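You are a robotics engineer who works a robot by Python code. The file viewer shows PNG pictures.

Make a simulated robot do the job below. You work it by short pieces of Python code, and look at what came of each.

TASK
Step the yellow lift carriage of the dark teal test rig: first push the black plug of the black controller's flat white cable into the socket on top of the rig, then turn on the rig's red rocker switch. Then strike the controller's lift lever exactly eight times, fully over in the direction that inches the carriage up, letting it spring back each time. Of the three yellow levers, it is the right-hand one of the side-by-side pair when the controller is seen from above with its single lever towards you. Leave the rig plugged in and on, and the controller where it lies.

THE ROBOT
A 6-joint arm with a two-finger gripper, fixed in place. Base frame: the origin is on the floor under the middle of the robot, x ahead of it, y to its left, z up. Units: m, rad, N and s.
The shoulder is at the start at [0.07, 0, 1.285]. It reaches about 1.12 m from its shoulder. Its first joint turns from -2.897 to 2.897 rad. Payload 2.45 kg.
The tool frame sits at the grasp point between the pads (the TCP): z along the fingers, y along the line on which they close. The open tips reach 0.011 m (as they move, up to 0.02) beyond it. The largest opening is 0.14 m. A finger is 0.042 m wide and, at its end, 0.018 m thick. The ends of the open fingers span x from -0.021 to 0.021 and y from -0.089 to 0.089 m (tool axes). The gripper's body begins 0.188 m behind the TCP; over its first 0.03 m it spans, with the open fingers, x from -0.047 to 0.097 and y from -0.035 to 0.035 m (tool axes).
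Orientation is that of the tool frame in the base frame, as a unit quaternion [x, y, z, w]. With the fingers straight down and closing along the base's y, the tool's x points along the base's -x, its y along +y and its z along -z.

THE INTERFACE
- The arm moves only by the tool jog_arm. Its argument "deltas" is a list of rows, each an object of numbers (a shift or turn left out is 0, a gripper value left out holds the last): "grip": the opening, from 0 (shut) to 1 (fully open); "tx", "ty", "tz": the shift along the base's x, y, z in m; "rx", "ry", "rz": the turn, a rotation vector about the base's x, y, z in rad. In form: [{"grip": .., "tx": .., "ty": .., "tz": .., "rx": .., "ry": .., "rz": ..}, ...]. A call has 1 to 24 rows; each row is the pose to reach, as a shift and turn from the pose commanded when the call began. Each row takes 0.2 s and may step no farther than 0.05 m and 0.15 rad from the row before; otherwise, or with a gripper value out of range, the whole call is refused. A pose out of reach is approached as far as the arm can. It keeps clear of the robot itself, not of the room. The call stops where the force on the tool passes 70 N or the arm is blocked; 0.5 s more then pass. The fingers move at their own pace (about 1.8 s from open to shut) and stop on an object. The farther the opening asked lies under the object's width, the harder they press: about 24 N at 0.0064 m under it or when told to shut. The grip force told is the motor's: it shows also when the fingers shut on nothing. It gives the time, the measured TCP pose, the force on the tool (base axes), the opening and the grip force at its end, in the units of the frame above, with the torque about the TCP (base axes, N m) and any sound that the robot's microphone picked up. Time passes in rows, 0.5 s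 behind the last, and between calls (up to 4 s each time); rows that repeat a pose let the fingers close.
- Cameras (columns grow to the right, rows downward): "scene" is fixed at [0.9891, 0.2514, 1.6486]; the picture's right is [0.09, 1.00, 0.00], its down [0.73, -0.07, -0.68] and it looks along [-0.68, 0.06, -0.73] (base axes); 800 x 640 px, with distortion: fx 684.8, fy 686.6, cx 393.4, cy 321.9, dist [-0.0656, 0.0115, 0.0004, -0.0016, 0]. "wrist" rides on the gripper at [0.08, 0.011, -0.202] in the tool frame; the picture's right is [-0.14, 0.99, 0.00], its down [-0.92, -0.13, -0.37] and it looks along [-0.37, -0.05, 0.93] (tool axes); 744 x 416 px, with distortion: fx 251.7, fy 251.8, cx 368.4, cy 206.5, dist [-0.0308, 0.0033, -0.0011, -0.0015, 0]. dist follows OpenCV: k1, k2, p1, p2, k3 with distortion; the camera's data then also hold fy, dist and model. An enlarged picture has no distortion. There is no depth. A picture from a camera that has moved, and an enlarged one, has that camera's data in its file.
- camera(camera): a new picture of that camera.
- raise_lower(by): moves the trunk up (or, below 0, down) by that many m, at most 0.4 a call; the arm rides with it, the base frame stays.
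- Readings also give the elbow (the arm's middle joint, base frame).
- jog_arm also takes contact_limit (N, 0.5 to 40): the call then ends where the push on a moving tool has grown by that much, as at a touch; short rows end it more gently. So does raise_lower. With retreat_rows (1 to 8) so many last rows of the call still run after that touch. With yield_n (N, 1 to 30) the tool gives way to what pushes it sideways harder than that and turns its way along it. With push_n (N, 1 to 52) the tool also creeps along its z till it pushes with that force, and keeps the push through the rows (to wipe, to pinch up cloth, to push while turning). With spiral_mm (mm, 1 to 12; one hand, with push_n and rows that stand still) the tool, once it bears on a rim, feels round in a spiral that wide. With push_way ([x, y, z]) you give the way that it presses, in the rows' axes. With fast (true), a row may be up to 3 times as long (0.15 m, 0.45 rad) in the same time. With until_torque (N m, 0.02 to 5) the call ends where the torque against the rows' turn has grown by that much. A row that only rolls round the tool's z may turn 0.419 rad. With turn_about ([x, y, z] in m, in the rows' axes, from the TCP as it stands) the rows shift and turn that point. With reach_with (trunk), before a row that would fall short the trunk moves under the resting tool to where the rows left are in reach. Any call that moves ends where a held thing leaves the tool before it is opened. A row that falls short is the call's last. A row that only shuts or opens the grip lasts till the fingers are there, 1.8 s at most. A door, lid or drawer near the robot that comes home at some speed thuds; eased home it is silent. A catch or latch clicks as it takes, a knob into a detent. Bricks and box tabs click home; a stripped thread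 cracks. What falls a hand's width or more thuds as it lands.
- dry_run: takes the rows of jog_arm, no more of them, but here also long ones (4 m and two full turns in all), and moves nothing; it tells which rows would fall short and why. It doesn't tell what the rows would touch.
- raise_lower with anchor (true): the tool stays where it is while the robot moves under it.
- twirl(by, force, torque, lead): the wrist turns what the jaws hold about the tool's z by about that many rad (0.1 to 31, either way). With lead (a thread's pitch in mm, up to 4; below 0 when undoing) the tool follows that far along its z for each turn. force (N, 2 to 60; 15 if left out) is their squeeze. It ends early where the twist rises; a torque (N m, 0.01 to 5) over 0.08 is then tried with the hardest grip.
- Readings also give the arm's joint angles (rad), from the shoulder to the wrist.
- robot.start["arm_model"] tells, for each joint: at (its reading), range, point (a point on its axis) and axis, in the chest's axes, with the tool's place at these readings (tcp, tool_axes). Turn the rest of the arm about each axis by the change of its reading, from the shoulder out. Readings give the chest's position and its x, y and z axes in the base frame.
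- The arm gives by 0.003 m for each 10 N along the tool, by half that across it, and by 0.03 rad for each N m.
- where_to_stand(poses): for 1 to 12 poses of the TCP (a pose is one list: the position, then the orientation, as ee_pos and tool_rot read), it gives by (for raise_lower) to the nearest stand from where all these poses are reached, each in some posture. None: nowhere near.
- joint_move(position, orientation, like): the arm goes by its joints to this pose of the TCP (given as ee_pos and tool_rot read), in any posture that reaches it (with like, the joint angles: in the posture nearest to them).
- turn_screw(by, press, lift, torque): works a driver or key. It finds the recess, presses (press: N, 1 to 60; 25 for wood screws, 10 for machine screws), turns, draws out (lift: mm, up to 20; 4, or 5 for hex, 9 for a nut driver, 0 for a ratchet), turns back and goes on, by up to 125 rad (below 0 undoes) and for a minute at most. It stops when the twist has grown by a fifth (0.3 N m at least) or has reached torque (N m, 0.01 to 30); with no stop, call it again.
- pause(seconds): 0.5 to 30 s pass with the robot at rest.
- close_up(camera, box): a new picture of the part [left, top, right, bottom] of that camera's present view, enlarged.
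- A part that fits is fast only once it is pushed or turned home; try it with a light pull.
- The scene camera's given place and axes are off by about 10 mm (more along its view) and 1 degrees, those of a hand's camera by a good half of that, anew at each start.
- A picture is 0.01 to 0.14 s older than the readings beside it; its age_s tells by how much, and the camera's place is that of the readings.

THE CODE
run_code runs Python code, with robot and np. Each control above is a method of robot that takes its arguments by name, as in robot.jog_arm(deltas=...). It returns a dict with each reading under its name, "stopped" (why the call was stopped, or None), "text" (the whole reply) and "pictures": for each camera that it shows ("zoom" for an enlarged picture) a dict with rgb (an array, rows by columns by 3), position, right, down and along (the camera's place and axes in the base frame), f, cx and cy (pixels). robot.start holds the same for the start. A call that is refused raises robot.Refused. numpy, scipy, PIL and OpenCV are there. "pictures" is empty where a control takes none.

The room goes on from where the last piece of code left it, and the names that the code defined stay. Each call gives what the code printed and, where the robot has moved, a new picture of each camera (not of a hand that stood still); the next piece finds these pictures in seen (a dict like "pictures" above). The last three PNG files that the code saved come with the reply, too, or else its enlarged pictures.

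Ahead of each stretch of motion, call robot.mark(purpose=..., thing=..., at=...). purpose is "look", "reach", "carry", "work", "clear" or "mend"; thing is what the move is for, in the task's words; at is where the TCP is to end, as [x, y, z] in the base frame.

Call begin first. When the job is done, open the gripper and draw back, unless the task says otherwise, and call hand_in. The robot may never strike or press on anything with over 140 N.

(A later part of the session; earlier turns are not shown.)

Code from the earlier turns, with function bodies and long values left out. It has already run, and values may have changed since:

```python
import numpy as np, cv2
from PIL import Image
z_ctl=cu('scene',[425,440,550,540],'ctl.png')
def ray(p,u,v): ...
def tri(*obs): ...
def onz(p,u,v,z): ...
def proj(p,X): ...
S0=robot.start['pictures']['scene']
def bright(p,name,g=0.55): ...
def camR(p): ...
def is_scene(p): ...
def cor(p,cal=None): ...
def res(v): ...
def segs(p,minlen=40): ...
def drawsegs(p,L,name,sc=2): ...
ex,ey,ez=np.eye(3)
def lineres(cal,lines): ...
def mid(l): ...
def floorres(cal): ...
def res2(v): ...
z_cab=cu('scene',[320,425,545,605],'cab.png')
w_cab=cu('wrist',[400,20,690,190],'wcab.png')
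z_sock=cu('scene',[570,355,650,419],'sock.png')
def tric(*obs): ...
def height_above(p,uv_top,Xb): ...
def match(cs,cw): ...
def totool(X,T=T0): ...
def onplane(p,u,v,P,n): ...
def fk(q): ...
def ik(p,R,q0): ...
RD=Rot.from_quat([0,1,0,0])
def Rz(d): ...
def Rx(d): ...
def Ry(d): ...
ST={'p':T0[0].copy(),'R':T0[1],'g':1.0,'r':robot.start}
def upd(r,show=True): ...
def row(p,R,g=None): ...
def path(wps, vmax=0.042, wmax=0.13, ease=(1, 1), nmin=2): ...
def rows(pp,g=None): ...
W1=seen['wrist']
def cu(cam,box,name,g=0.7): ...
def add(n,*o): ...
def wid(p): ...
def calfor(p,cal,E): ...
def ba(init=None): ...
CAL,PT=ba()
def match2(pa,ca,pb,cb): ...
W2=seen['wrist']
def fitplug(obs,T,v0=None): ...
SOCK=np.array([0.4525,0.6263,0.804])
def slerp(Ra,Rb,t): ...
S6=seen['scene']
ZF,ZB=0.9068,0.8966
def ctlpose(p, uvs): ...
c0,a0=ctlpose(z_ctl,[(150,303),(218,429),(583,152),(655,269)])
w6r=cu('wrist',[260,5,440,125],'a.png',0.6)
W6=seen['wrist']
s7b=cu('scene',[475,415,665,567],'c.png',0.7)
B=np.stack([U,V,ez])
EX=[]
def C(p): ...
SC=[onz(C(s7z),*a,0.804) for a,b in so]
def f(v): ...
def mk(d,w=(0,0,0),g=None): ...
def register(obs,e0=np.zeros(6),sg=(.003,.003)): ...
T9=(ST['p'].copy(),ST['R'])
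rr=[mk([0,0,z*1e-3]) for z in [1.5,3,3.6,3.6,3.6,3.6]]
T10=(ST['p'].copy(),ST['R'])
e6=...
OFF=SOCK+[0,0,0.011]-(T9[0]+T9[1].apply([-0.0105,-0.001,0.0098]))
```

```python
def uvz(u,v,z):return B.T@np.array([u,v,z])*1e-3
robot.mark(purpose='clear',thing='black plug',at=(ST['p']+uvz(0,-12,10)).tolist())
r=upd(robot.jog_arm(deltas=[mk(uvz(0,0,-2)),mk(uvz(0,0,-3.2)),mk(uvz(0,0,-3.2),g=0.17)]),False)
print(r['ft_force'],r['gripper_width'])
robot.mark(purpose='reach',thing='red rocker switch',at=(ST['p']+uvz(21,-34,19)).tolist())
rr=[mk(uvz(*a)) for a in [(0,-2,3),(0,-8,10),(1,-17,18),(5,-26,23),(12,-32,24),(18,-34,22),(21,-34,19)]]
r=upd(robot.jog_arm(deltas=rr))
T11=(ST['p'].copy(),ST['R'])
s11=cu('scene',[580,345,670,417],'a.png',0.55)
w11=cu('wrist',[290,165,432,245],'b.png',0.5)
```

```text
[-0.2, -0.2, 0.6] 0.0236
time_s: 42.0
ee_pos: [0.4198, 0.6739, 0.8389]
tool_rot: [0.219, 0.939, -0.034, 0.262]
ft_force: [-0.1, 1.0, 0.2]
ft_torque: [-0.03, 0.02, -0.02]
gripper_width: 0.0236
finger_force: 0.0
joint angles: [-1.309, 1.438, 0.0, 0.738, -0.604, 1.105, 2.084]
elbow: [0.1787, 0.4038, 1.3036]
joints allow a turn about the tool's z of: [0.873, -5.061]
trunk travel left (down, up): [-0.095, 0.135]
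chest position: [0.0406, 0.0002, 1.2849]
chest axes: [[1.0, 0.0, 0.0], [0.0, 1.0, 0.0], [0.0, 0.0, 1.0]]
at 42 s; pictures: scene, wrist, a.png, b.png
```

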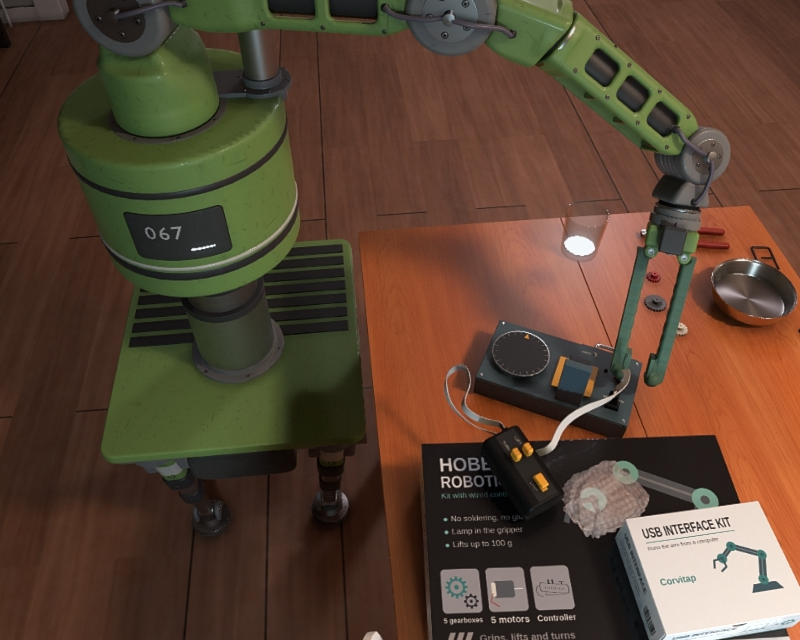

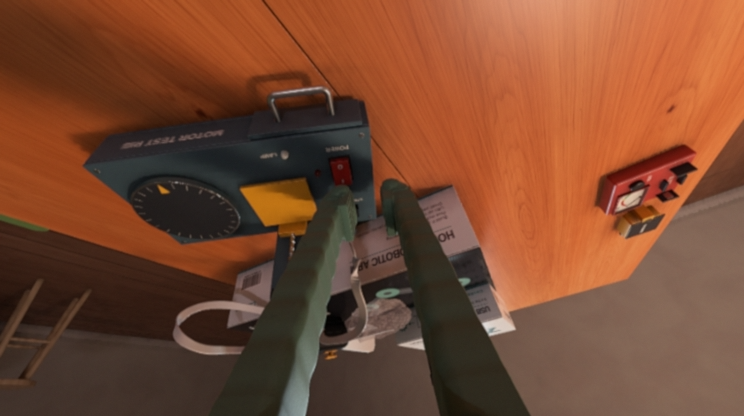

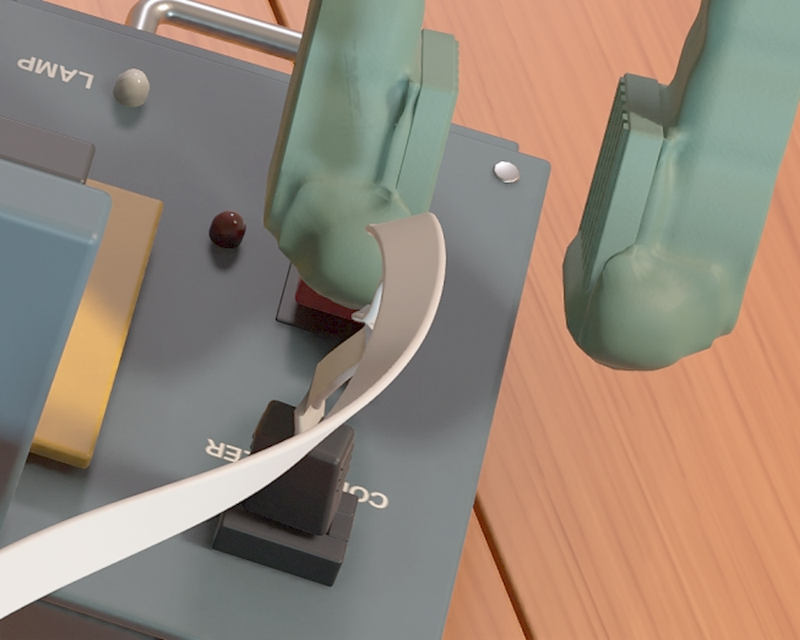

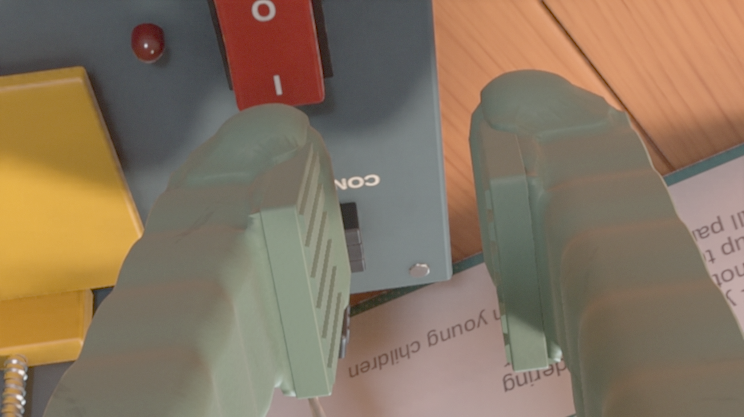

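```python
robot.mark(purpose='work',thing='red rocker switch',at=(ST['p']+uvz(1,1,-11)).tolist())
rr=[mk(uvz(1,1.2,-z)) for z in [3,6,7.5,9,10.5,12,13.2,14.4]]+[mk(uvz(1,1.2,-z)) for z in [9,0]]
r=upd(robot.jog_arm(deltas=rr,contact_limit=10,retreat_rows=2))
T12=(ST['p'].copy(),ST['R'])
s12=cu('scene',[580,345,670,417],'a.png',0.7)
w12=cu('wrist',[280,135,404,205],'b.png',0.7)
```

```text
time_s: 44.6
ee_pos: [0.4203, 0.6732, 0.84]
tool_rot: [0.219, 0.939, -0.033, 0.262]
ft_force: [-0.6, 0.1, 0.8]
ft_torque: [-0.03, 0.04, -0.04]
gripper_width: 0.0236
finger_force: 0.0
joint angles: [-1.306, 1.436, 0.0, 0.742, -0.606, 1.1, 2.082]
elbow: [0.1787, 0.4037, 1.3016]
joints allow a turn about the tool's z of: [0.873, -5.061]
trunk travel left (down, up): [-0.095, 0.135]
chest position: [0.0405, 0.0002, 1.2849]
chest axes: [[1.0, 0.0, 0.0001], [0.0, 1.0, 0.0], [-0.0001, 0.0, 1.0]]
heard: click
at 45 s; pictures: scene, wrist, a.png, b.png
```

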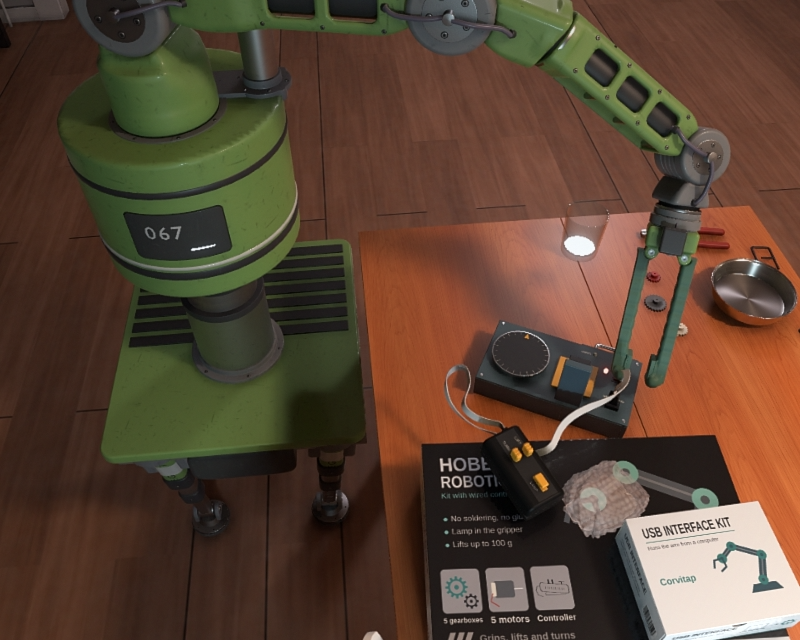

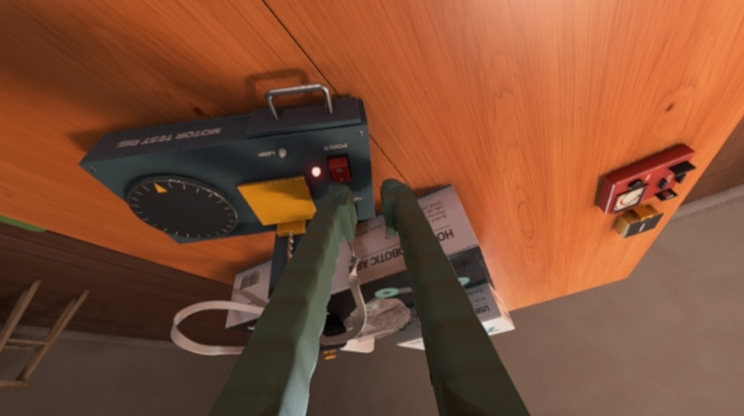

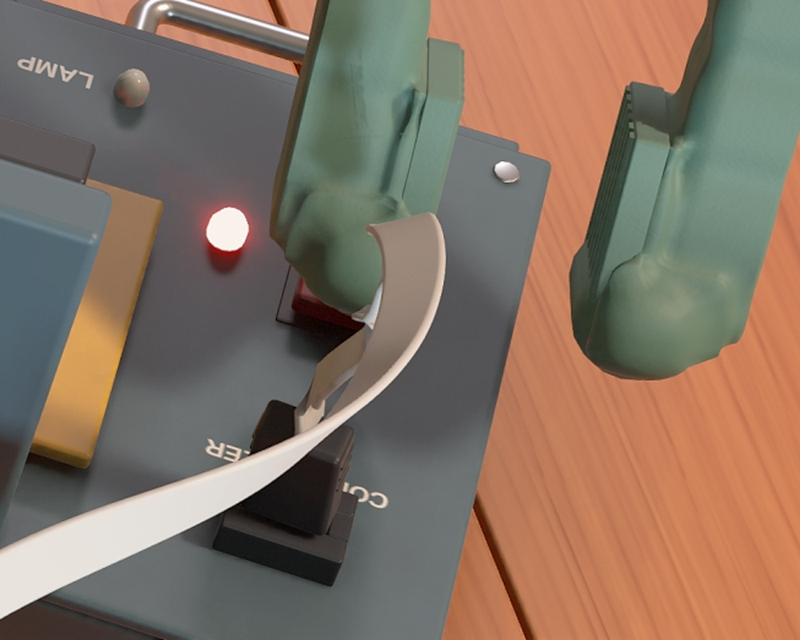

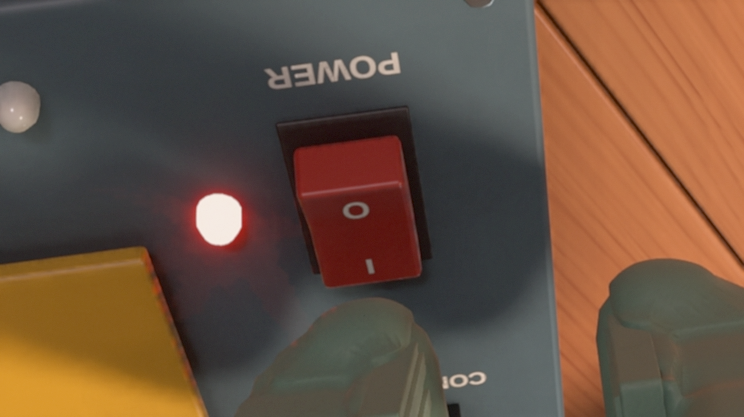

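```python
S12=seen['scene'];W12=seen['wrist']
s12c=cu('scene',[430,350,680,550],'a.png',0.6)
def rect(p,z,x0=0.50,x1=0.72,y0=0.42,y1=0.64,sc=3000):
    xs=np.arange(x0,x1,1/sc);ys=np.arange(y0,y1,1/sc);Y,X=np.meshgrid(ys,xs)
    uv=proj(C(p),np.stack([X.ravel(),Y.ravel(),np.full(X.size,z)],1)).astype(np.float32).reshape(*X.shape,2)
    return cv2.remap(p['rgb'],uv[...,0],uv[...,1],cv2.INTER_CUBIC)
ims=[rect(p,0.86,sc=2400) for p in (S0,S6,S12)]
Image.fromarray((255*(np.hstack(ims)/255.)**0.7).astype(np.uint8)).save('b.png')
w12c=cu('wrist',[160,240,440,397],'c.png',0.5)
```

```text
at 45 s; pictures: a.png, b.png, c.png
```

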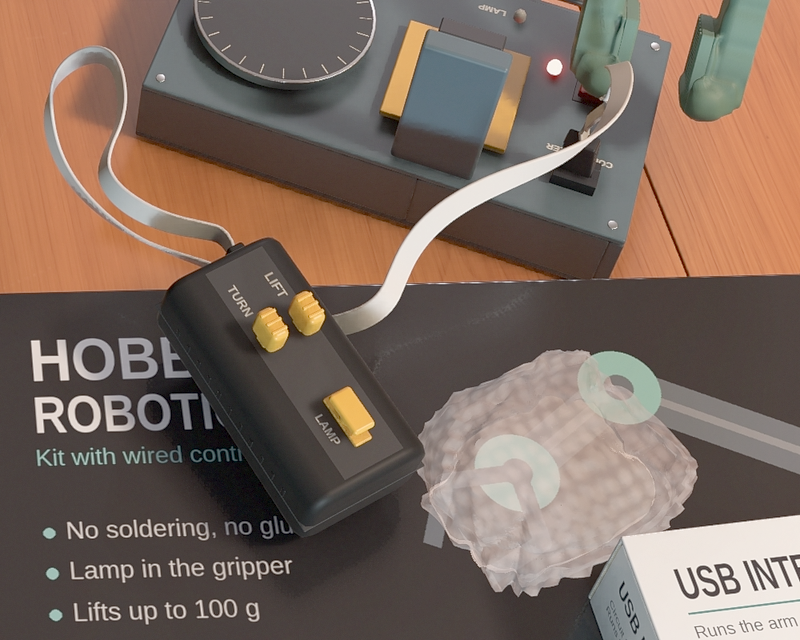

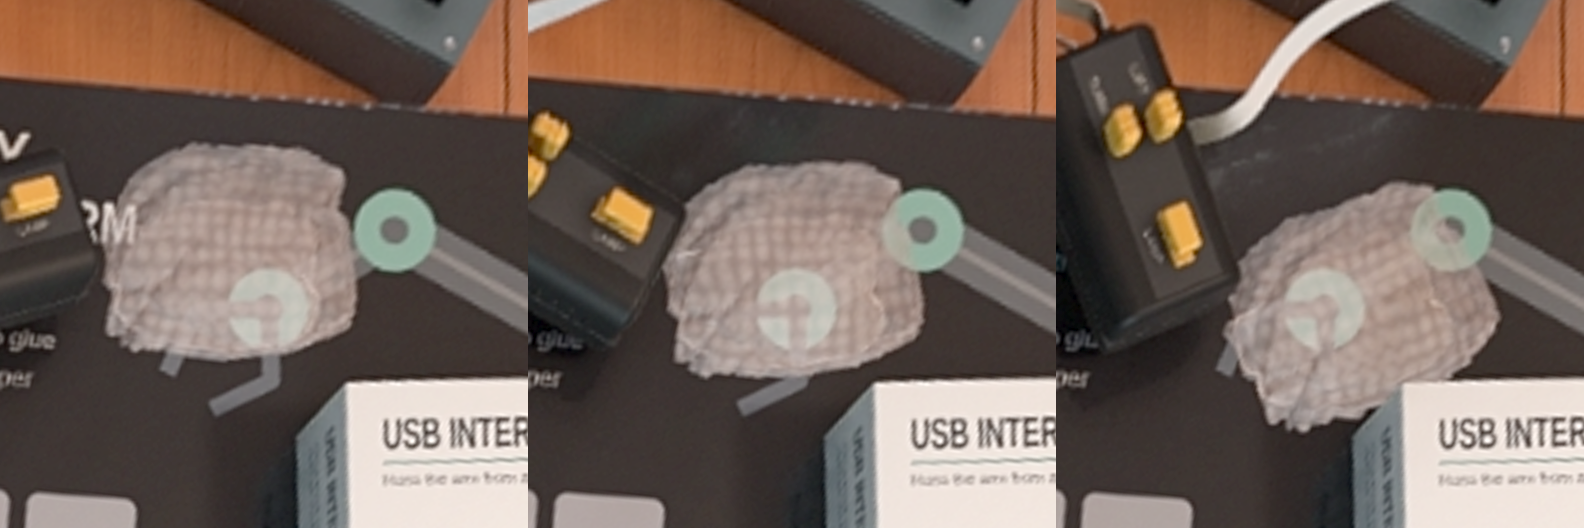

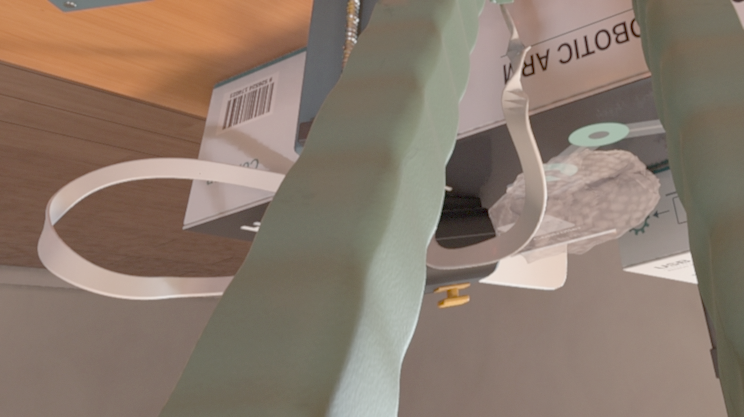

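```python
c12,a12=ctlpose(s7b,[(160,53),(84,91),(344,317),(267,360)])
print(c12-c0,np.linalg.norm(c12-c0),a12-a0)
def bagmask(p,z=0.87,sc=2000):
    im=rect(p,z,sc=sc).astype(int);R_,G_,B_=im[...,0],im[...,1],im[...,2]
    m=((R_>75)&(R_<200)&(R_-B_>10)&(R_-B_<60)&(R_>G_)).astype(np.uint8)
    valid=~((G_>R_+2)|(R_>205))
    return im,m,valid
def bagreg(pa,pb,sc=2000):
    ia,ma,va=bagmask(pa);ib,mb,vb=bagmask(pb)
    ga=cv2.GaussianBlur(ia[...,0].astype(np.float32),(0,0),1.5);gb=cv2.GaussianBlur(ib[...,0].astype(np.float32),(0,0),1.5)
    cen=onz(C(pa),578,485,0.87);cx,cy=(cen[1]-0.42)*sc,(cen[0]-0.50)*sc
    yy,xx=np.mgrid[:ga.shape[0],:ga.shape[1]];M=(((xx-cx)/118)**2+((yy-cy)/104)**2<1)&cv2.erode(va.astype(np.uint8),np.ones((7,7)))
    vb=cv2.erode(vb.astype(np.uint8),np.ones((7,7)))
    iy,ix=np.nonzero(M);iy,ix=iy[::5],ix[::5];A=ga[iy,ix];best=[]
    for an in np.arange(-20,50,2.):
        c,s_=np.cos(np.radians(an)),np.sin(np.radians(an));X=c*(iy-cy)-s_*(ix-cx)+cy;Y=s_*(iy-cy)+c*(ix-cx)+cx
        bb=(-1,)
        for dx in range(-30,70,3):
            for dy in range(-30,90,3):
                a=np.clip((X+dx).round().astype(int),0,ga.shape[0]-1);b=np.clip((Y+dy).round().astype(int),0,ga.shape[1]-1);k=vb[a,b]>0
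                cc=np.corrcoef(A[k],gb[a,b][k])[0,1]
                if cc>bb[0]:bb=(round(cc,3),an,dx/sc,dy/sc)
        best.append(bb)
    print(cen,np.array(sorted(best)[::-1][:6]))
bagreg(S0,S12)
print(tric((s12c,90,50),(w12c,45,235)),tric((s12c,55,85),(w12c,45,235)),tric((s12c,620,65),(w12c,537,190)))
```

```text
[[0.5421 0.4417 0.9068]
 [0.5532 0.4154 0.9068]
 [0.6312 0.4786 0.8966]
 [0.6423 0.4528 0.8966]] centre [0.5922 0.4471 0.9017] angle 22.649146764339644 len 0.09700852778107671 0.02849865052134771
[-0.0239  0.0516 -0.    ] 0.05684120642294633 -84.9857577350286
[0.6124 0.5145 0.87  ] [[ 0.81  20.     0.021  0.03 ]
 [ 0.809 22.     0.021  0.03 ]
 [ 0.801 18.     0.021  0.03 ]
 [ 0.795 24.     0.021  0.03 ]
 [ 0.784 16.     0.021  0.03 ]
 [ 0.769 26.     0.021  0.03 ]]
(array([0.4158, 0.3931, 0.8792]), [0.001105554254795462, 0.0011055542547955234]) (array([0.4261, 0.3744, 0.8726]), [0.0014659702823117495, 0.0014659702823117396]) (array([0.4708, 0.6196, 0.9074]), [0.004657152886085812, 0.004657152886086018])
at 45 s; pictures: none, as the robot has not moved
```

```python
def Rdown(yang):return Rz(yang-90)*RD
Rc=Rdown(a12+90)
l12=np.array([np.cos(np.radians(a12)),np.sin(np.radians(a12)),0])
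gp=c12-0.002*l12+[-0.001,0.002,0]
robot.mark(purpose='mend',thing='black controller',at=[gp[0],gp[1],0.887])
R0=ST['R']
wps=[([0.422,0.671,0.90],slerp(R0,Rc,0.08)),([0.465,0.61,0.975],slerp(R0,Rc,0.42)),([0.56,0.487,0.985],slerp(R0,Rc,0.92)),([gp[0],gp[1],0.955],Rc),([gp[0],gp[1],0.935],Rc)]
pp=path(wps,vmax=0.036)
q=np.array(ST['r']['joint angles'])
for p,R in pp[::3]+[pp[-1],(np.r_[c0[:2],.887],Rdown(a0+90))]:
    q,e=ik(p,R,q);print(p,q,round(e,4))
rr=rows(pp)
for i,x in enumerate(rr):
    if i>=4:x['grip']=0.5
r=upd(robot.jog_arm(deltas=rr))
T13=(ST['p'].copy(),ST['R'])
s13=cu('scene',[460,400,630,536],'a.png',0.6)
w13=cu('wrist',[260,110,510,250],'b.png',0.6)
```

```text
[0.4203 0.6731 0.8501] [-1.306   1.4081 -0.      0.7713 -0.6031  1.096   2.0765] 0.0
[0.4323 0.6562 0.9366] [-1.2487  1.1462  0.      1.0531 -0.5317  0.9883  1.8471] 0.0
[0.4839 0.5848 0.9789] [-1.0585  0.9344 -0.      1.3189 -0.3214  0.8165  1.261 ] 0.0
[0.5472 0.5036 0.9848] [-0.8365  0.9035 -0.      1.3369 -0.0682  0.854   0.5917] 0.0
[0.5893 0.4483 0.9451] [-0.7125  0.9781 -0.      1.2994  0.0001  0.864   0.3171] 0.0
[0.5893 0.4483 0.935 ] [-0.7125  0.9937  0.      1.2977  0.0001  0.8502  0.3171] 0.0
[0.6161 0.3955 0.887 ] [-0.6272  1.0476  0.      1.3351  0.0001  0.7589 -1.2515] 0.0
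time_s: 47.9
ee_pos: [0.5865, 0.4477, 0.9343]
tool_rot: [-0.196, 0.981, 0.001, -0.001]
ft_force: [0.4, 0.3, 0.8]
ft_torque: [-0.02, -0.03, -0.02]
gripper_width: 0.0704
finger_force: 0.0
joint angles: [-0.714, 0.991, 0.0, 1.304, 0.003, 0.846, 0.316]
elbow: [0.3497, 0.2421, 1.479]
joints allow a turn about the tool's z of: [2.618, -3.316]
trunk travel left (down, up): [-0.095, 0.135]
chest position: [0.0406, 0.0003, 1.2849]
chest axes: [[1.0, -0.0001, 0.0], [0.0001, 1.0, -0.0001], [0.0, 0.0001, 1.0]]
at 48 s; pictures: scene, wrist, a.png, b.png
```

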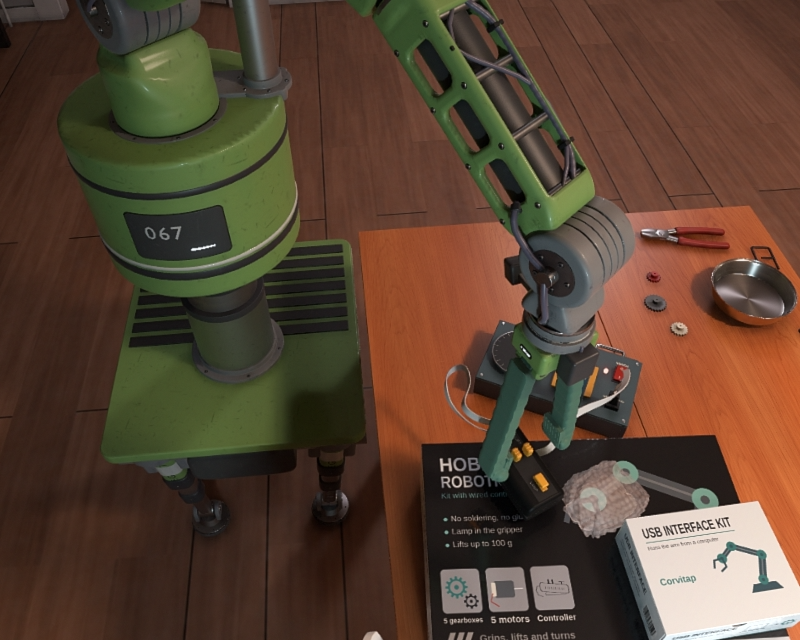

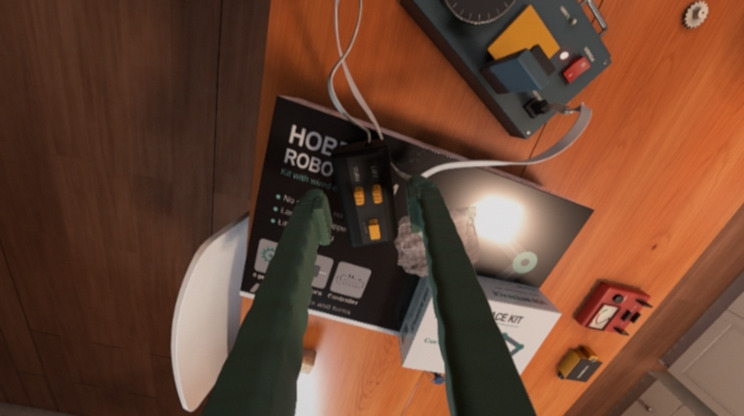

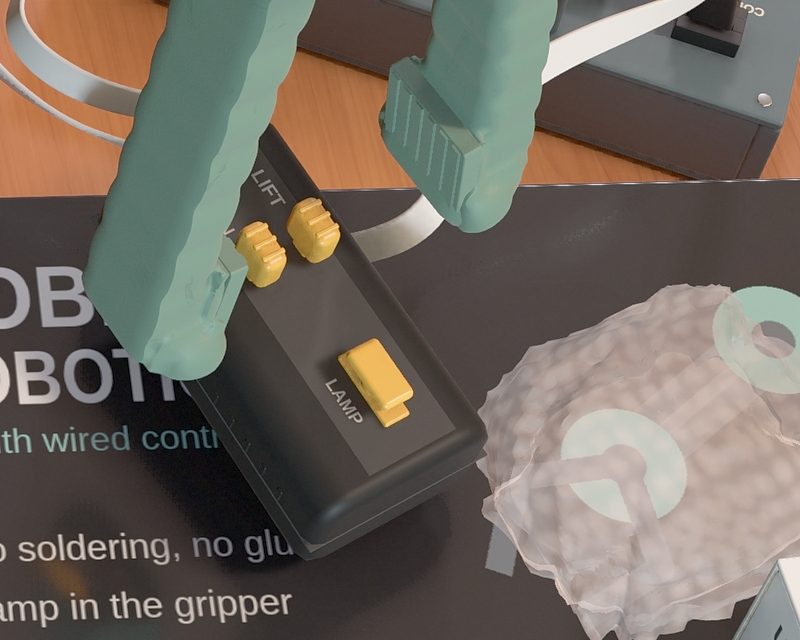

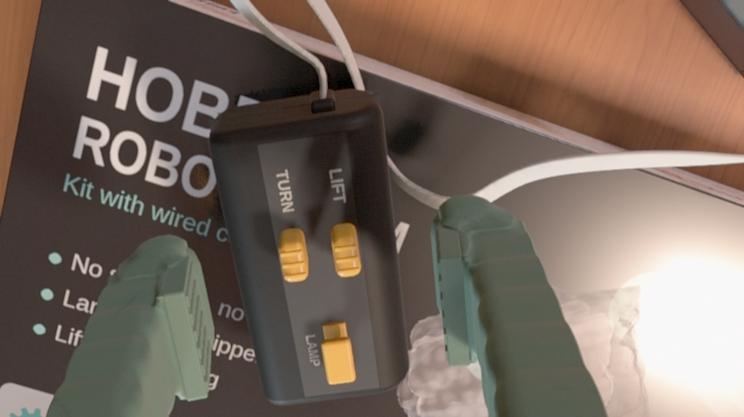

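```python
W13=seen['wrist'];S13=seen['scene']
cw,aw=ctlpose(w13,[(347,131),(258,145),(378,390),(304,397)])
print('in tool',totool(cw,T13),'offset',c12-cw)
PC=[onz(C(s7b),*uv,z) for uv,z in zip([(160,53),(84,91),(344,317),(267,360)],[ZF,ZF,ZB,ZB])]
e13=register([(w13,uv,X) for uv,X in zip([(347,131),(258,145),(378,390),(304,397)],PC)]+[(W13,(527,132.5),PT['rig screw']),(W13,(606,62),PT['rig s2']),(W13,(277,96),PT['box corner']),(W13,(593,209.5),PT['box c2']),(W13,(525,262),PT['circle2'])])
EX.append((w13['position'],e13))
for a,b in [((316,213),(346,250)),((262,237),(292,255)),((380,368),(339,360))]:
    X,e=tric((s13,*a),(w13,*b));print(X,totool(X,T13),round(e[0],4))
for a,b in [((392,66),(444,248)),((465,153),(449,367)),((247,268),(207,397))]:
    X,e=tric((s13,*a),(w13,*b));print('pad',X,totool(X,T13),round(e[0],4))
cb=match2(s12c,[(340,324),(365,317),(388,297),(400,265),(430,218),(490,183),(550,160),(600,128),(622,80)],W13,[(390,163),(398,171),(408,177),(420,178),(435,169),(460,164),(500,163),(535,160),(560,148),(580,128),(585,110)])
print(np.array([totool(x,T13) for x in cb[:4]]))
for uv in [(398,390),(412,325),(440,315)]:
    print('bag',[totool(onz(C(w13),*uv,z),T13) for z in (0.86,0.88)])
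w13b=cu('wrist',[300,0,620,180],'a.png',0.5)
w13c=cu('wrist',[325,170,449,240],'b.png',0.6)
```

```text
[[0.5427 0.4459 0.9068]
 [0.5539 0.4199 0.9068]
 [0.634  0.4832 0.8966]
 [0.6438 0.4571 0.8966]] centre [0.5936 0.4515 0.9017] angle 22.34462758011332 len 0.098428350702699 0.028303361306613428
in tool [-0.0081  0.0007  0.0326] offset [-0.0014 -0.0044  0.    ]
E [-0.0038 -0.002   0.0018  0.0009 -0.0006 -0.0002] [ 0.3  0.9 -1.9  0.1  1.8 -3.2  0.4  1.1  2.1  0.4 -0.9  0.6 -1.4 -0.2  0.2  1.2 -1.   1.  -1.3 -0.7  0.6  0.3 -0.2 -0.1]
[0.5763 0.4506 0.9172] [0.0083 0.0066 0.0171] 0.0004
[0.5821 0.4346 0.9174] [ 0.0091 -0.0104  0.0169] 0.0004
[0.6184 0.4595 0.908 ] [-0.034  -0.0014  0.0263] 0.0
pad [0.5572 0.4701 0.956 ] [ 0.0185  0.032  -0.0216] 0.0002
pad [0.5878 0.4808 0.9601] [-0.0138  0.0302 -0.0258] 0.0002
pad [0.6139 0.4192 0.9585] [-0.0143 -0.0368 -0.0244] 0.0002
(340, 324) [0.5611 0.4746 0.8703] 0.0001
(365, 317) [0.5621 0.4841 0.8759] 0.0001
(388, 297) [0.5579 0.4937 0.8832] 0.0001
(400, 265) [0.5477 0.5    0.8904] 0.0001
(430, 218) [0.5351 0.5136 0.9043] 0.0
(490, 183) [0.5246 0.5409 0.9104] 0.0001
(550, 160) [0.5154 0.5693 0.9095] 0.0001
(600, 128) [0.5    0.5964 0.9072] 0.0
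(622, 80) [0.47   0.6183 0.8982] 0.0
[[0.013  0.0345 0.0641]
 [0.0084 0.0429 0.0585]
 [0.0086 0.0533 0.0512]
 [0.0157 0.0631 0.0441]]
bag [array([-0.0761,  0.0193,  0.0742]), array([-0.0646,  0.0186,  0.0542])]
bag [array([-0.0467,  0.0281,  0.0743]), array([-0.0374,  0.0268,  0.0543])]
bag [array([-0.0438,  0.0399,  0.0743]), array([-0.0347,  0.0377,  0.0543])]
at 48 s; pictures: a.png, b.png
```

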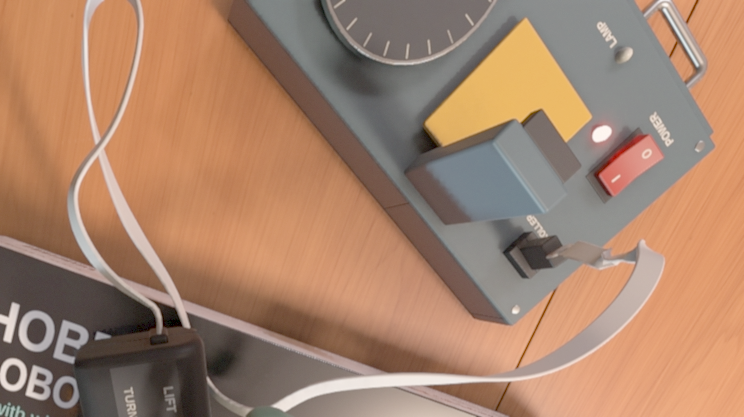

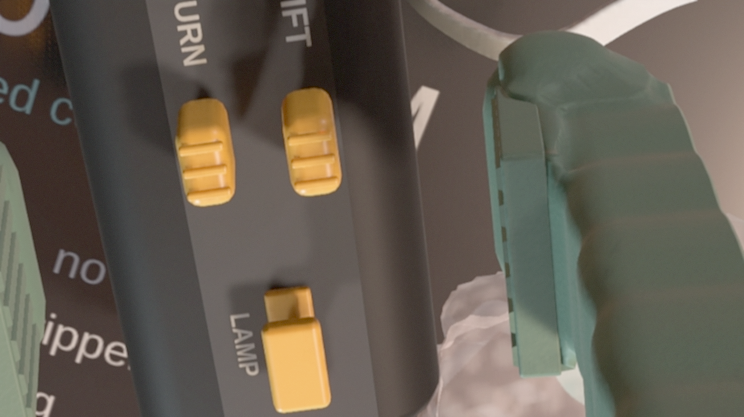

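```python
p0=ST['p'].copy();R0=ST['R']
p1=p0+R0.apply([-0.0145,0.0005,0])
pp=path([(p1+[0,0,-0.018],R0),(p1+[0,0,-0.0405],R0)],vmax=0.014)
rr=rows(pp,0.48)+[row(*pp[-1],0.32)]
r=upd(robot.jog_arm(deltas=rr))
T14=(ST['p'].copy(),ST['R'])
s14=cu('scene',[460,400,660,560],'a.png',0.6)
w14=cu('wrist',[260,110,510,250],'b.png',0.6)
```

```text
time_s: 50.4
ee_pos: [0.6024, 0.4548, 0.8944]
tool_rot: [-0.196, 0.981, 0.001, -0.001]
ft_force: [0.1, -0.7, 0.4]
ft_torque: [-0.01, 0.02, 0.01]
gripper_width: 0.0582
finger_force: 23.4
joint angles: [-0.705, 1.091, 0.0, 1.213, 0.003, 0.836, 0.309]
elbow: [0.3655, 0.2493, 1.4401]
joints allow a turn about the tool's z of: [2.618, -3.316]
trunk travel left (down, up): [-0.095, 0.135]
chest position: [0.0406, 0.0002, 1.2849]
chest axes: [[1.0, 0.0, 0.0], [0.0, 1.0, 0.0], [0.0, 0.0, 1.0]]
at 50 s; pictures: scene, wrist, a.png, b.png
```

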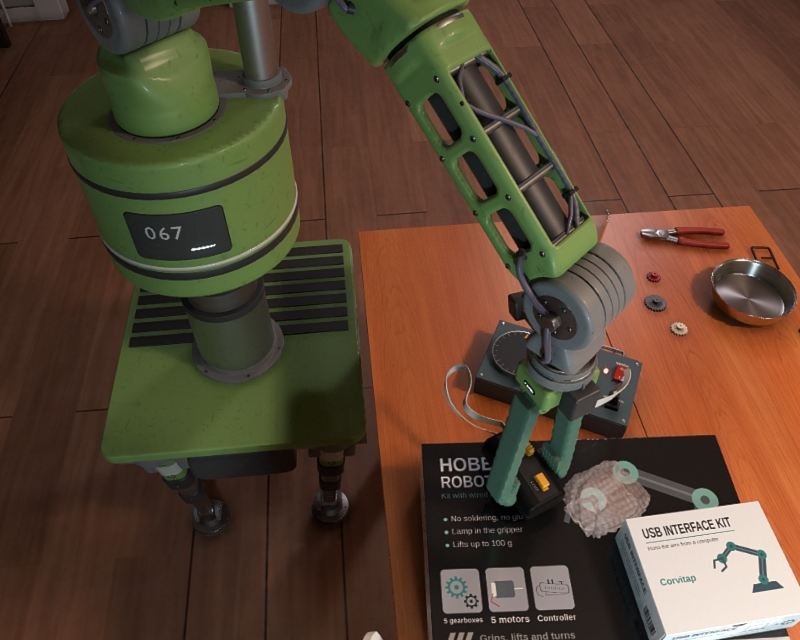

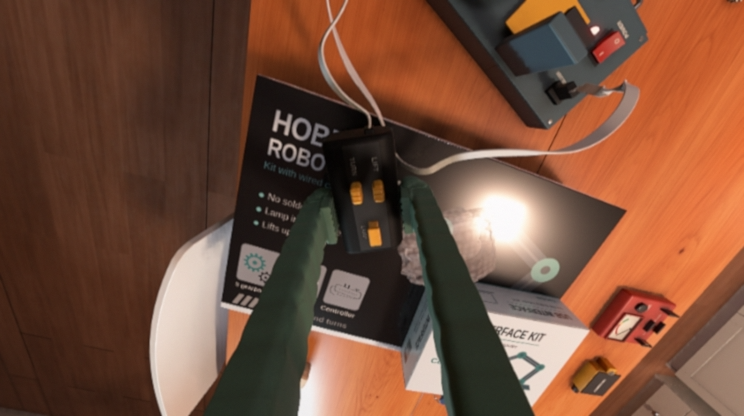

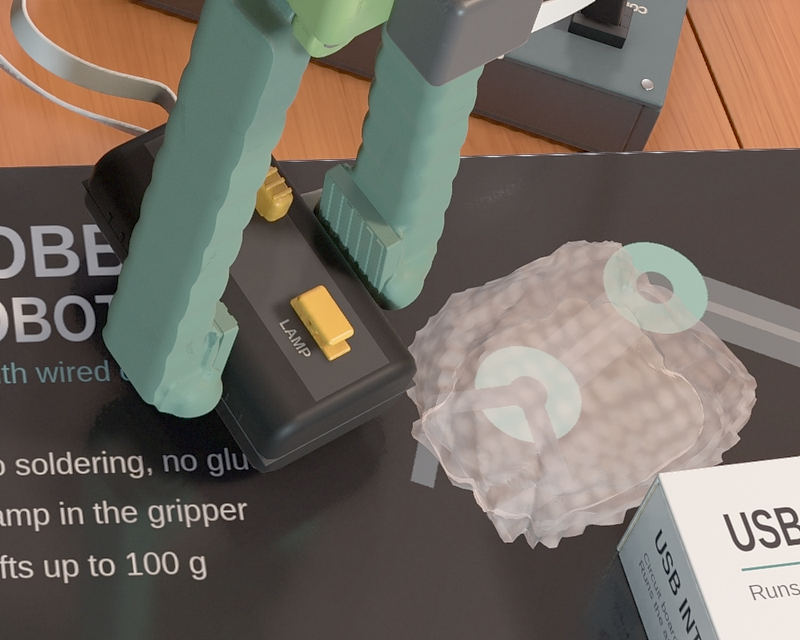

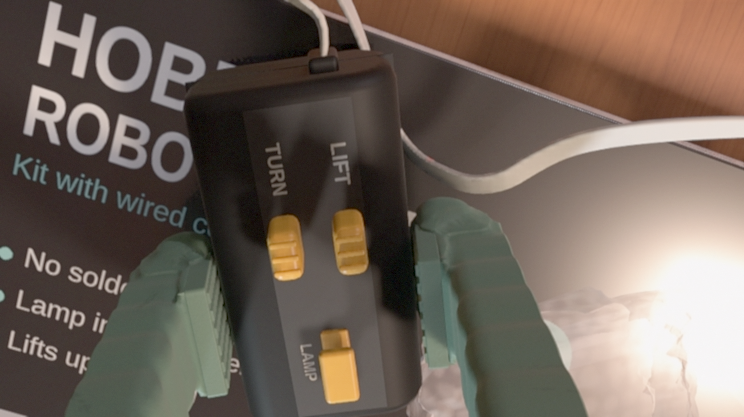

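```python
d=c0-c12;ta=ST['R'].apply([0.0075,0,0])
rr=[]
N=21
for i in range(1,N+1):
    t=i/N;s_=t*t*(3-2*t);st=s_**0.8
    rr.append(mk(d*st+[0,0,0.003*min(1,i/2)],[0,0,np.radians(a0-a12)*s_]))
r=upd(robot.jog_arm(deltas=rr,turn_about=ta.tolist()))
T15=(ST['p'].copy(),ST['R'])
s15=cu('scene',[330,340,680,620],'a.png',0.6)
w15=cu('wrist',[260,110,510,250],'b.png',0.6)
```

```text
time_s: 55.1
ee_pos: [0.6166, 0.4062, 0.8979]
tool_rot: [0.807, -0.591, -0.003, 0.001]
ft_force: [-1.2, 0.0, -1.3]
ft_torque: [0.07, 0.0, -0.05]
gripper_width: 0.0585
finger_force: 23.2
joint angles: [-0.639, 1.049, 0.0, 1.299, 0.005, 0.798, -1.243]
elbow: [0.3753, 0.229, 1.4565]
joints allow a turn about the tool's z of: [4.189, -1.745]
trunk travel left (down, up): [-0.095, 0.135]
chest position: [0.0407, 0.0003, 1.2849]
chest axes: [[1.0, 0.0, -0.0001], [0.0, 1.0, 0.0], [0.0001, 0.0, 1.0]]
at 55 s; pictures: scene, wrist, a.png, b.png
```

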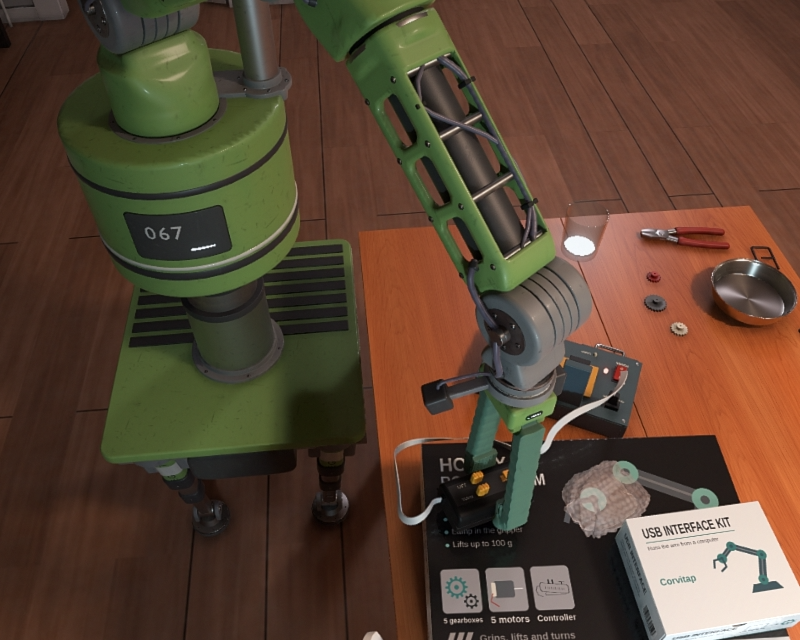

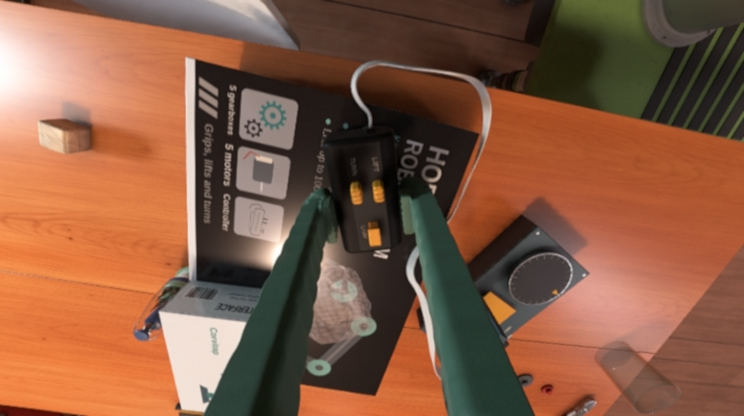

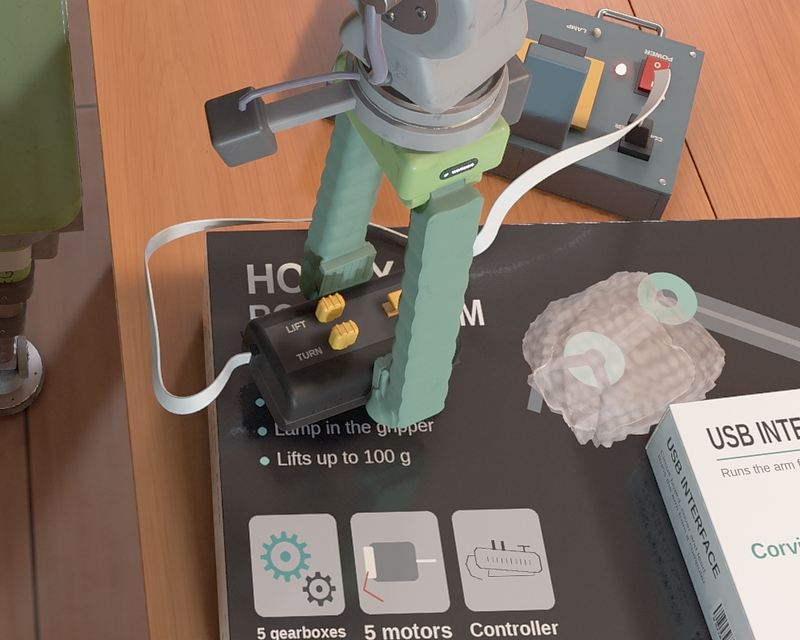

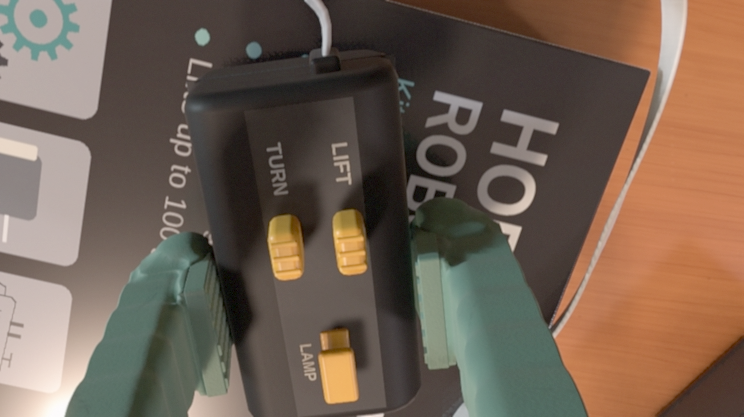

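```python
s15c=cu('scene',[425,440,550,540],'a.png',1.0)
def track(pa,pb,uv,h=28,s=70):
    ga=cv2.cvtColor(pa['rgb'],cv2.COLOR_RGB2GRAY).astype(np.float32);gb=cv2.cvtColor(pb['rgb'],cv2.COLOR_RGB2GRAY).astype(np.float32)
    u,v=int(uv[0]),int(uv[1]);T=ga[v-h:v+h+1,u-h:u+h+1];u0,v0=max(0,u-h-s),max(0,v-h-s)
    M=cv2.matchTemplate(gb[v0:v+h+s+1,u0:u+h+s+1],T,cv2.TM_CCOEFF_NORMED);j,i=np.unravel_index(M.argmax(),M.shape)
    du=dv=0
    if 0<i<M.shape[1]-1:du=0.5*(M[j,i-1]-M[j,i+1])/(M[j,i-1]-2*M[j,i]+M[j,i+1])
    if 0<j<M.shape[0]-1:dv=0.5*(M[j-1,i]-M[j+1,i])/(M[j-1,i]-2*M[j,i]+M[j+1,i])
    return np.array([u0+h+i+du,v0+h+j+dv]),M.max()
for uv in [(237,298),(277,374),(379,300)]:
    q,sc=track(z_ctl,s15c,uv);print(onz(C(s15c),*q,0.9095)-onz(C(z_ctl),*uv,0.9065),sc)
```

```text
[ 0.     -0.0011  0.003 ] 0.9596774
[ 0.0001 -0.0014  0.003 ] 0.9659027
[ 0.0004 -0.0013  0.003 ] 0.97660553
at 55 s; pictures: a.png
```

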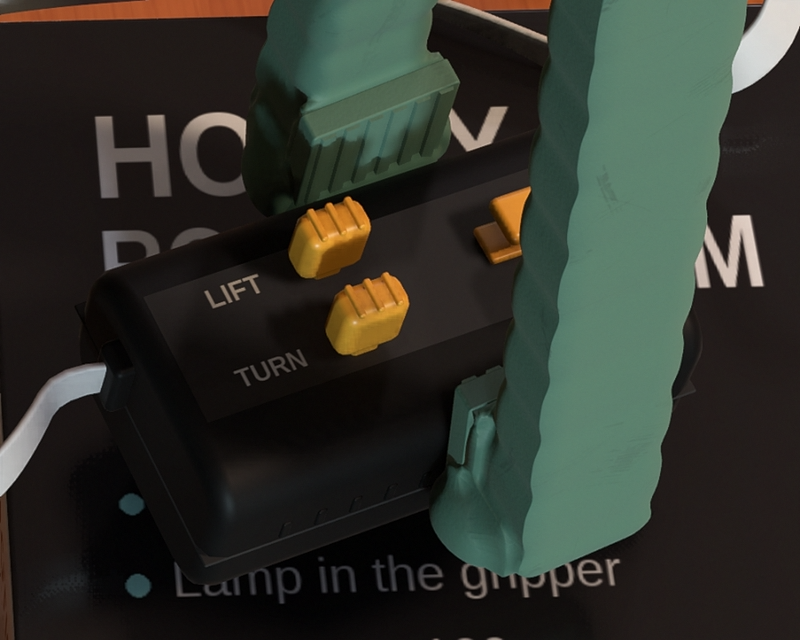

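```python
Lx=np.array([np.cos(np.radians(a0)),np.sin(np.radians(a0)),0]);Nx=np.array([-Lx[1],Lx[0],0]);BC=np.stack([Lx,Nx,ez])
def lnz(l,n,z):return BC.T@np.array([l,n,z])*1e-3
robot.mark(purpose='mend',thing='black controller',at=(ST['p']+lnz(2.5,0,-3.5)).tolist())
r=upd(robot.jog_arm(deltas=[mk(lnz(2,0,-1.2)),mk(lnz(2.5,0,-2.6)),mk(lnz(2.5,0,-3.6)),mk(lnz(2.5,0,-3.6),g=0.5)]))
T16=(ST['p'].copy(),ST['R'])
s16c=cu('scene',[425,440,550,540],'a.png',0.6)
w16=cu('wrist',[260,110,510,250],'b.png',0.6)
for uv in [(237,298),(277,374),(379,300)]:
    q,sc=track(z_ctl,s16c,uv);print(BC@(onz(C(s16c),*q,0.9065)-onz(C(z_ctl),*uv,0.9065)),sc)
```

```text
time_s: 56.3
ee_pos: [0.6147, 0.4091, 0.8935]
tool_rot: [0.806, -0.592, 0.002, -0.001]
ft_force: [-0.1, -0.1, 0.1]
ft_torque: [-0.01, -0.01, 0.0]
gripper_width: 0.0701
finger_force: 0.4
joint angles: [-0.646, 1.054, 0.0, 1.3, -0.003, 0.785, -1.229]
elbow: [0.375, 0.2284, 1.4551]
joints allow a turn about the tool's z of: [4.189, -1.745]
trunk travel left (down, up): [-0.095, 0.135]
chest position: [0.0405, 0.0001, 1.2849]
chest axes: [[1.0, 0.0, 0.0001], [0.0, 1.0, 0.0001], [-0.0001, -0.0001, 1.0]]
[0.0121 0.0098 0.    ] 0.44851875
[-0.0028 -0.0098  0.    ] 0.46877322
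[ 0.0054  0.0054 -0.    ] 0.781145
at 56 s; pictures: scene, wrist, a.png, b.png
```

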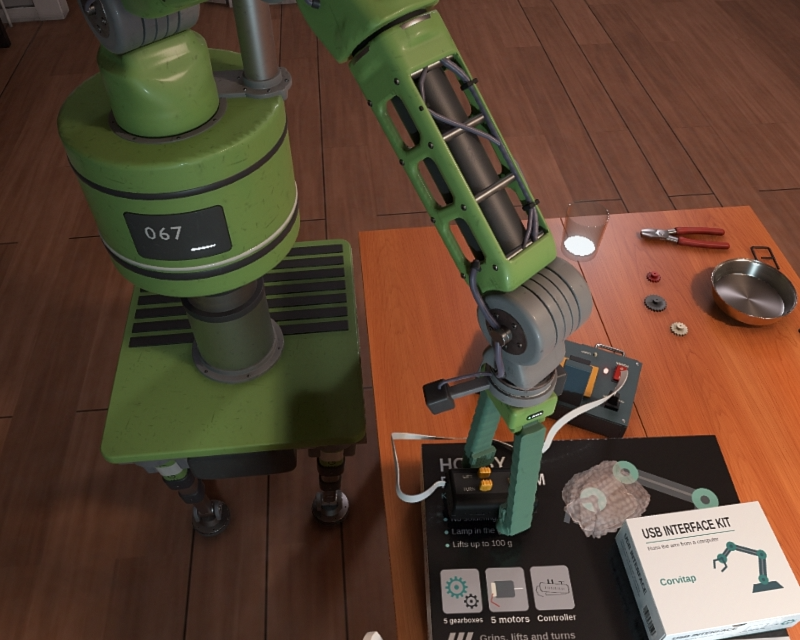

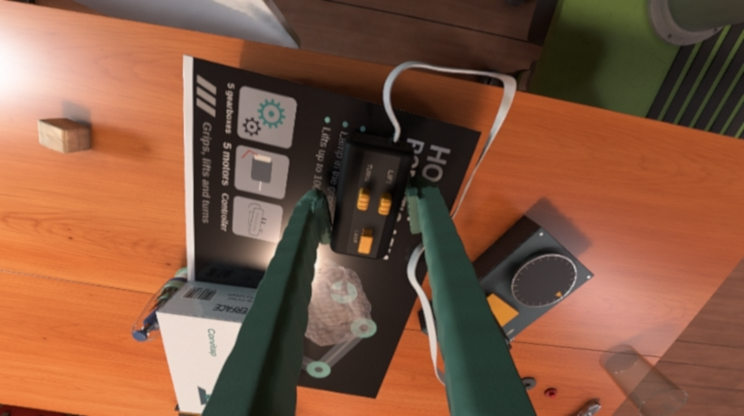

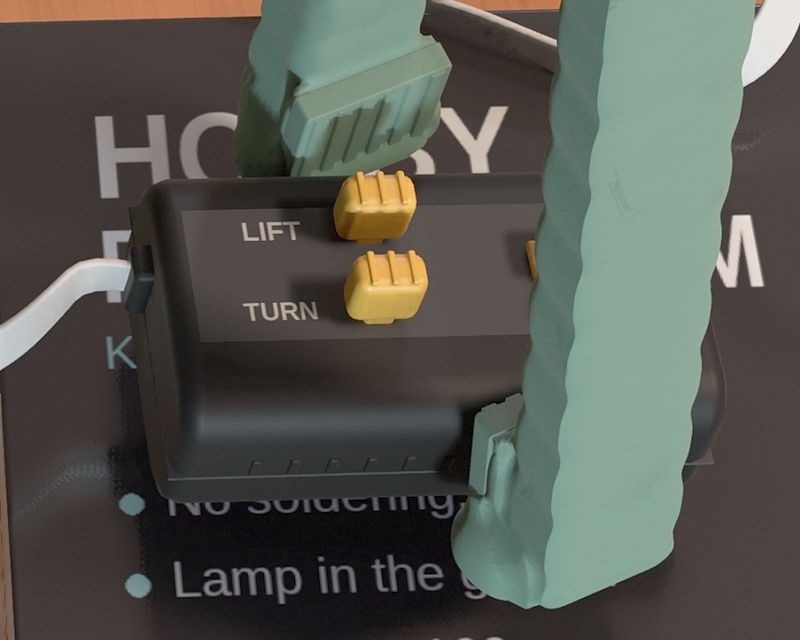

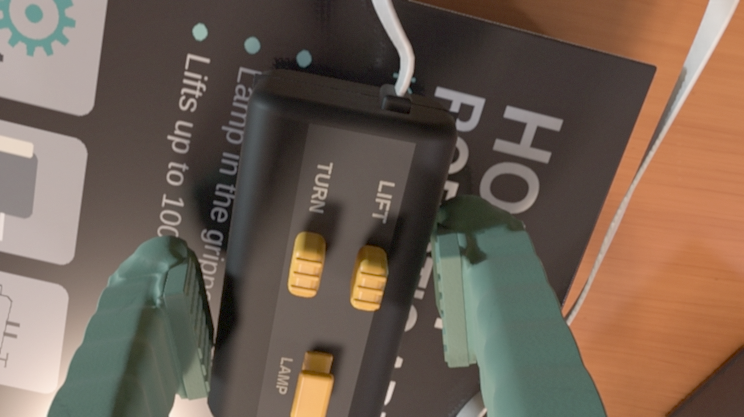

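```python
W16=seen['wrist'];S16=seen['scene']
from scipy.interpolate import CubicSpline
from scipy.spatial import cKDTree
def dens(P,n=1500):
    P=np.array(P,float);s=np.r_[0,np.cumsum(np.linalg.norm(np.diff(P,axis=0),axis=1))];return CubicSpline(s,P)(np.linspace(0,s[-1],n))
sc_pts=[(433,267),(415,270),(402,283),(396,315),(380,352),(355,385),(325,401),(290,398),(255,387),(220,382),(170,388),(125,411),(100,450),(94,500),(103,550),(130,590),(175,609),(230,612),(280,600),(320,580),(355,547),(385,510),(415,470),(440,435),(462,400),(474,368),(472,330),(455,300),(430,287),(390,285),(345,274),(300,251),(265,218),(232,177),(200,149),(180,120),(176,100),(190,90),(222,89),(245,78),(262,71),(283,68)]
z_init=[.892,.892,.892,.892,.892,.892,.892,.892,.892,.892,.89,.888,.885,.88,.875,.87,.866,.862,.86,.858,.856,.856,.856,.856,.856,.856,.856,.856,.856,.855,.85,.845,.84,.83,.815,.80,.788,.776,.766,.761,.759,.756]
w0_a=dens([(355,252),(342,255),(333,270),(320,292),(302,315),(285,323),(262,319),(240,317),(215,322),(197,335),(187,358),(188,378),(203,387),(225,383),(250,371),(270,353),(290,328),(315,300),(338,272)])
w0_b=dens([(332,241),(310,237),(285,226),(262,208),(243,182),(225,158),(205,130),(191,105),(187,85),(203,74),(213,62),(220,55),(232,52)])
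def show(p,X,name,sc=2,g=0.6,col=(0,255,0)):
    im=cv2.resize((255*(p['rgb']/255.)**g).astype(np.uint8),None,fx=sc,fy=sc,interpolation=cv2.INTER_CUBIC)
    for uv in proj(C(p),X):
        if np.all(np.abs(uv)<5000):cv2.circle(im,tuple(int((x+.5)*sc) for x in uv),3,col,-1)
    if name:Image.fromarray(im).save(name)
    return im
X=np.array([onz(C(z_cab),*uv,z) for uv,z in zip(sc_pts,z_init)])
show(W1,X,'a.png');show(W2,X,'b.png');show(w_cab,X,'c.png');
```

```text
at 56 s; pictures: a.png, b.png, c.png
```

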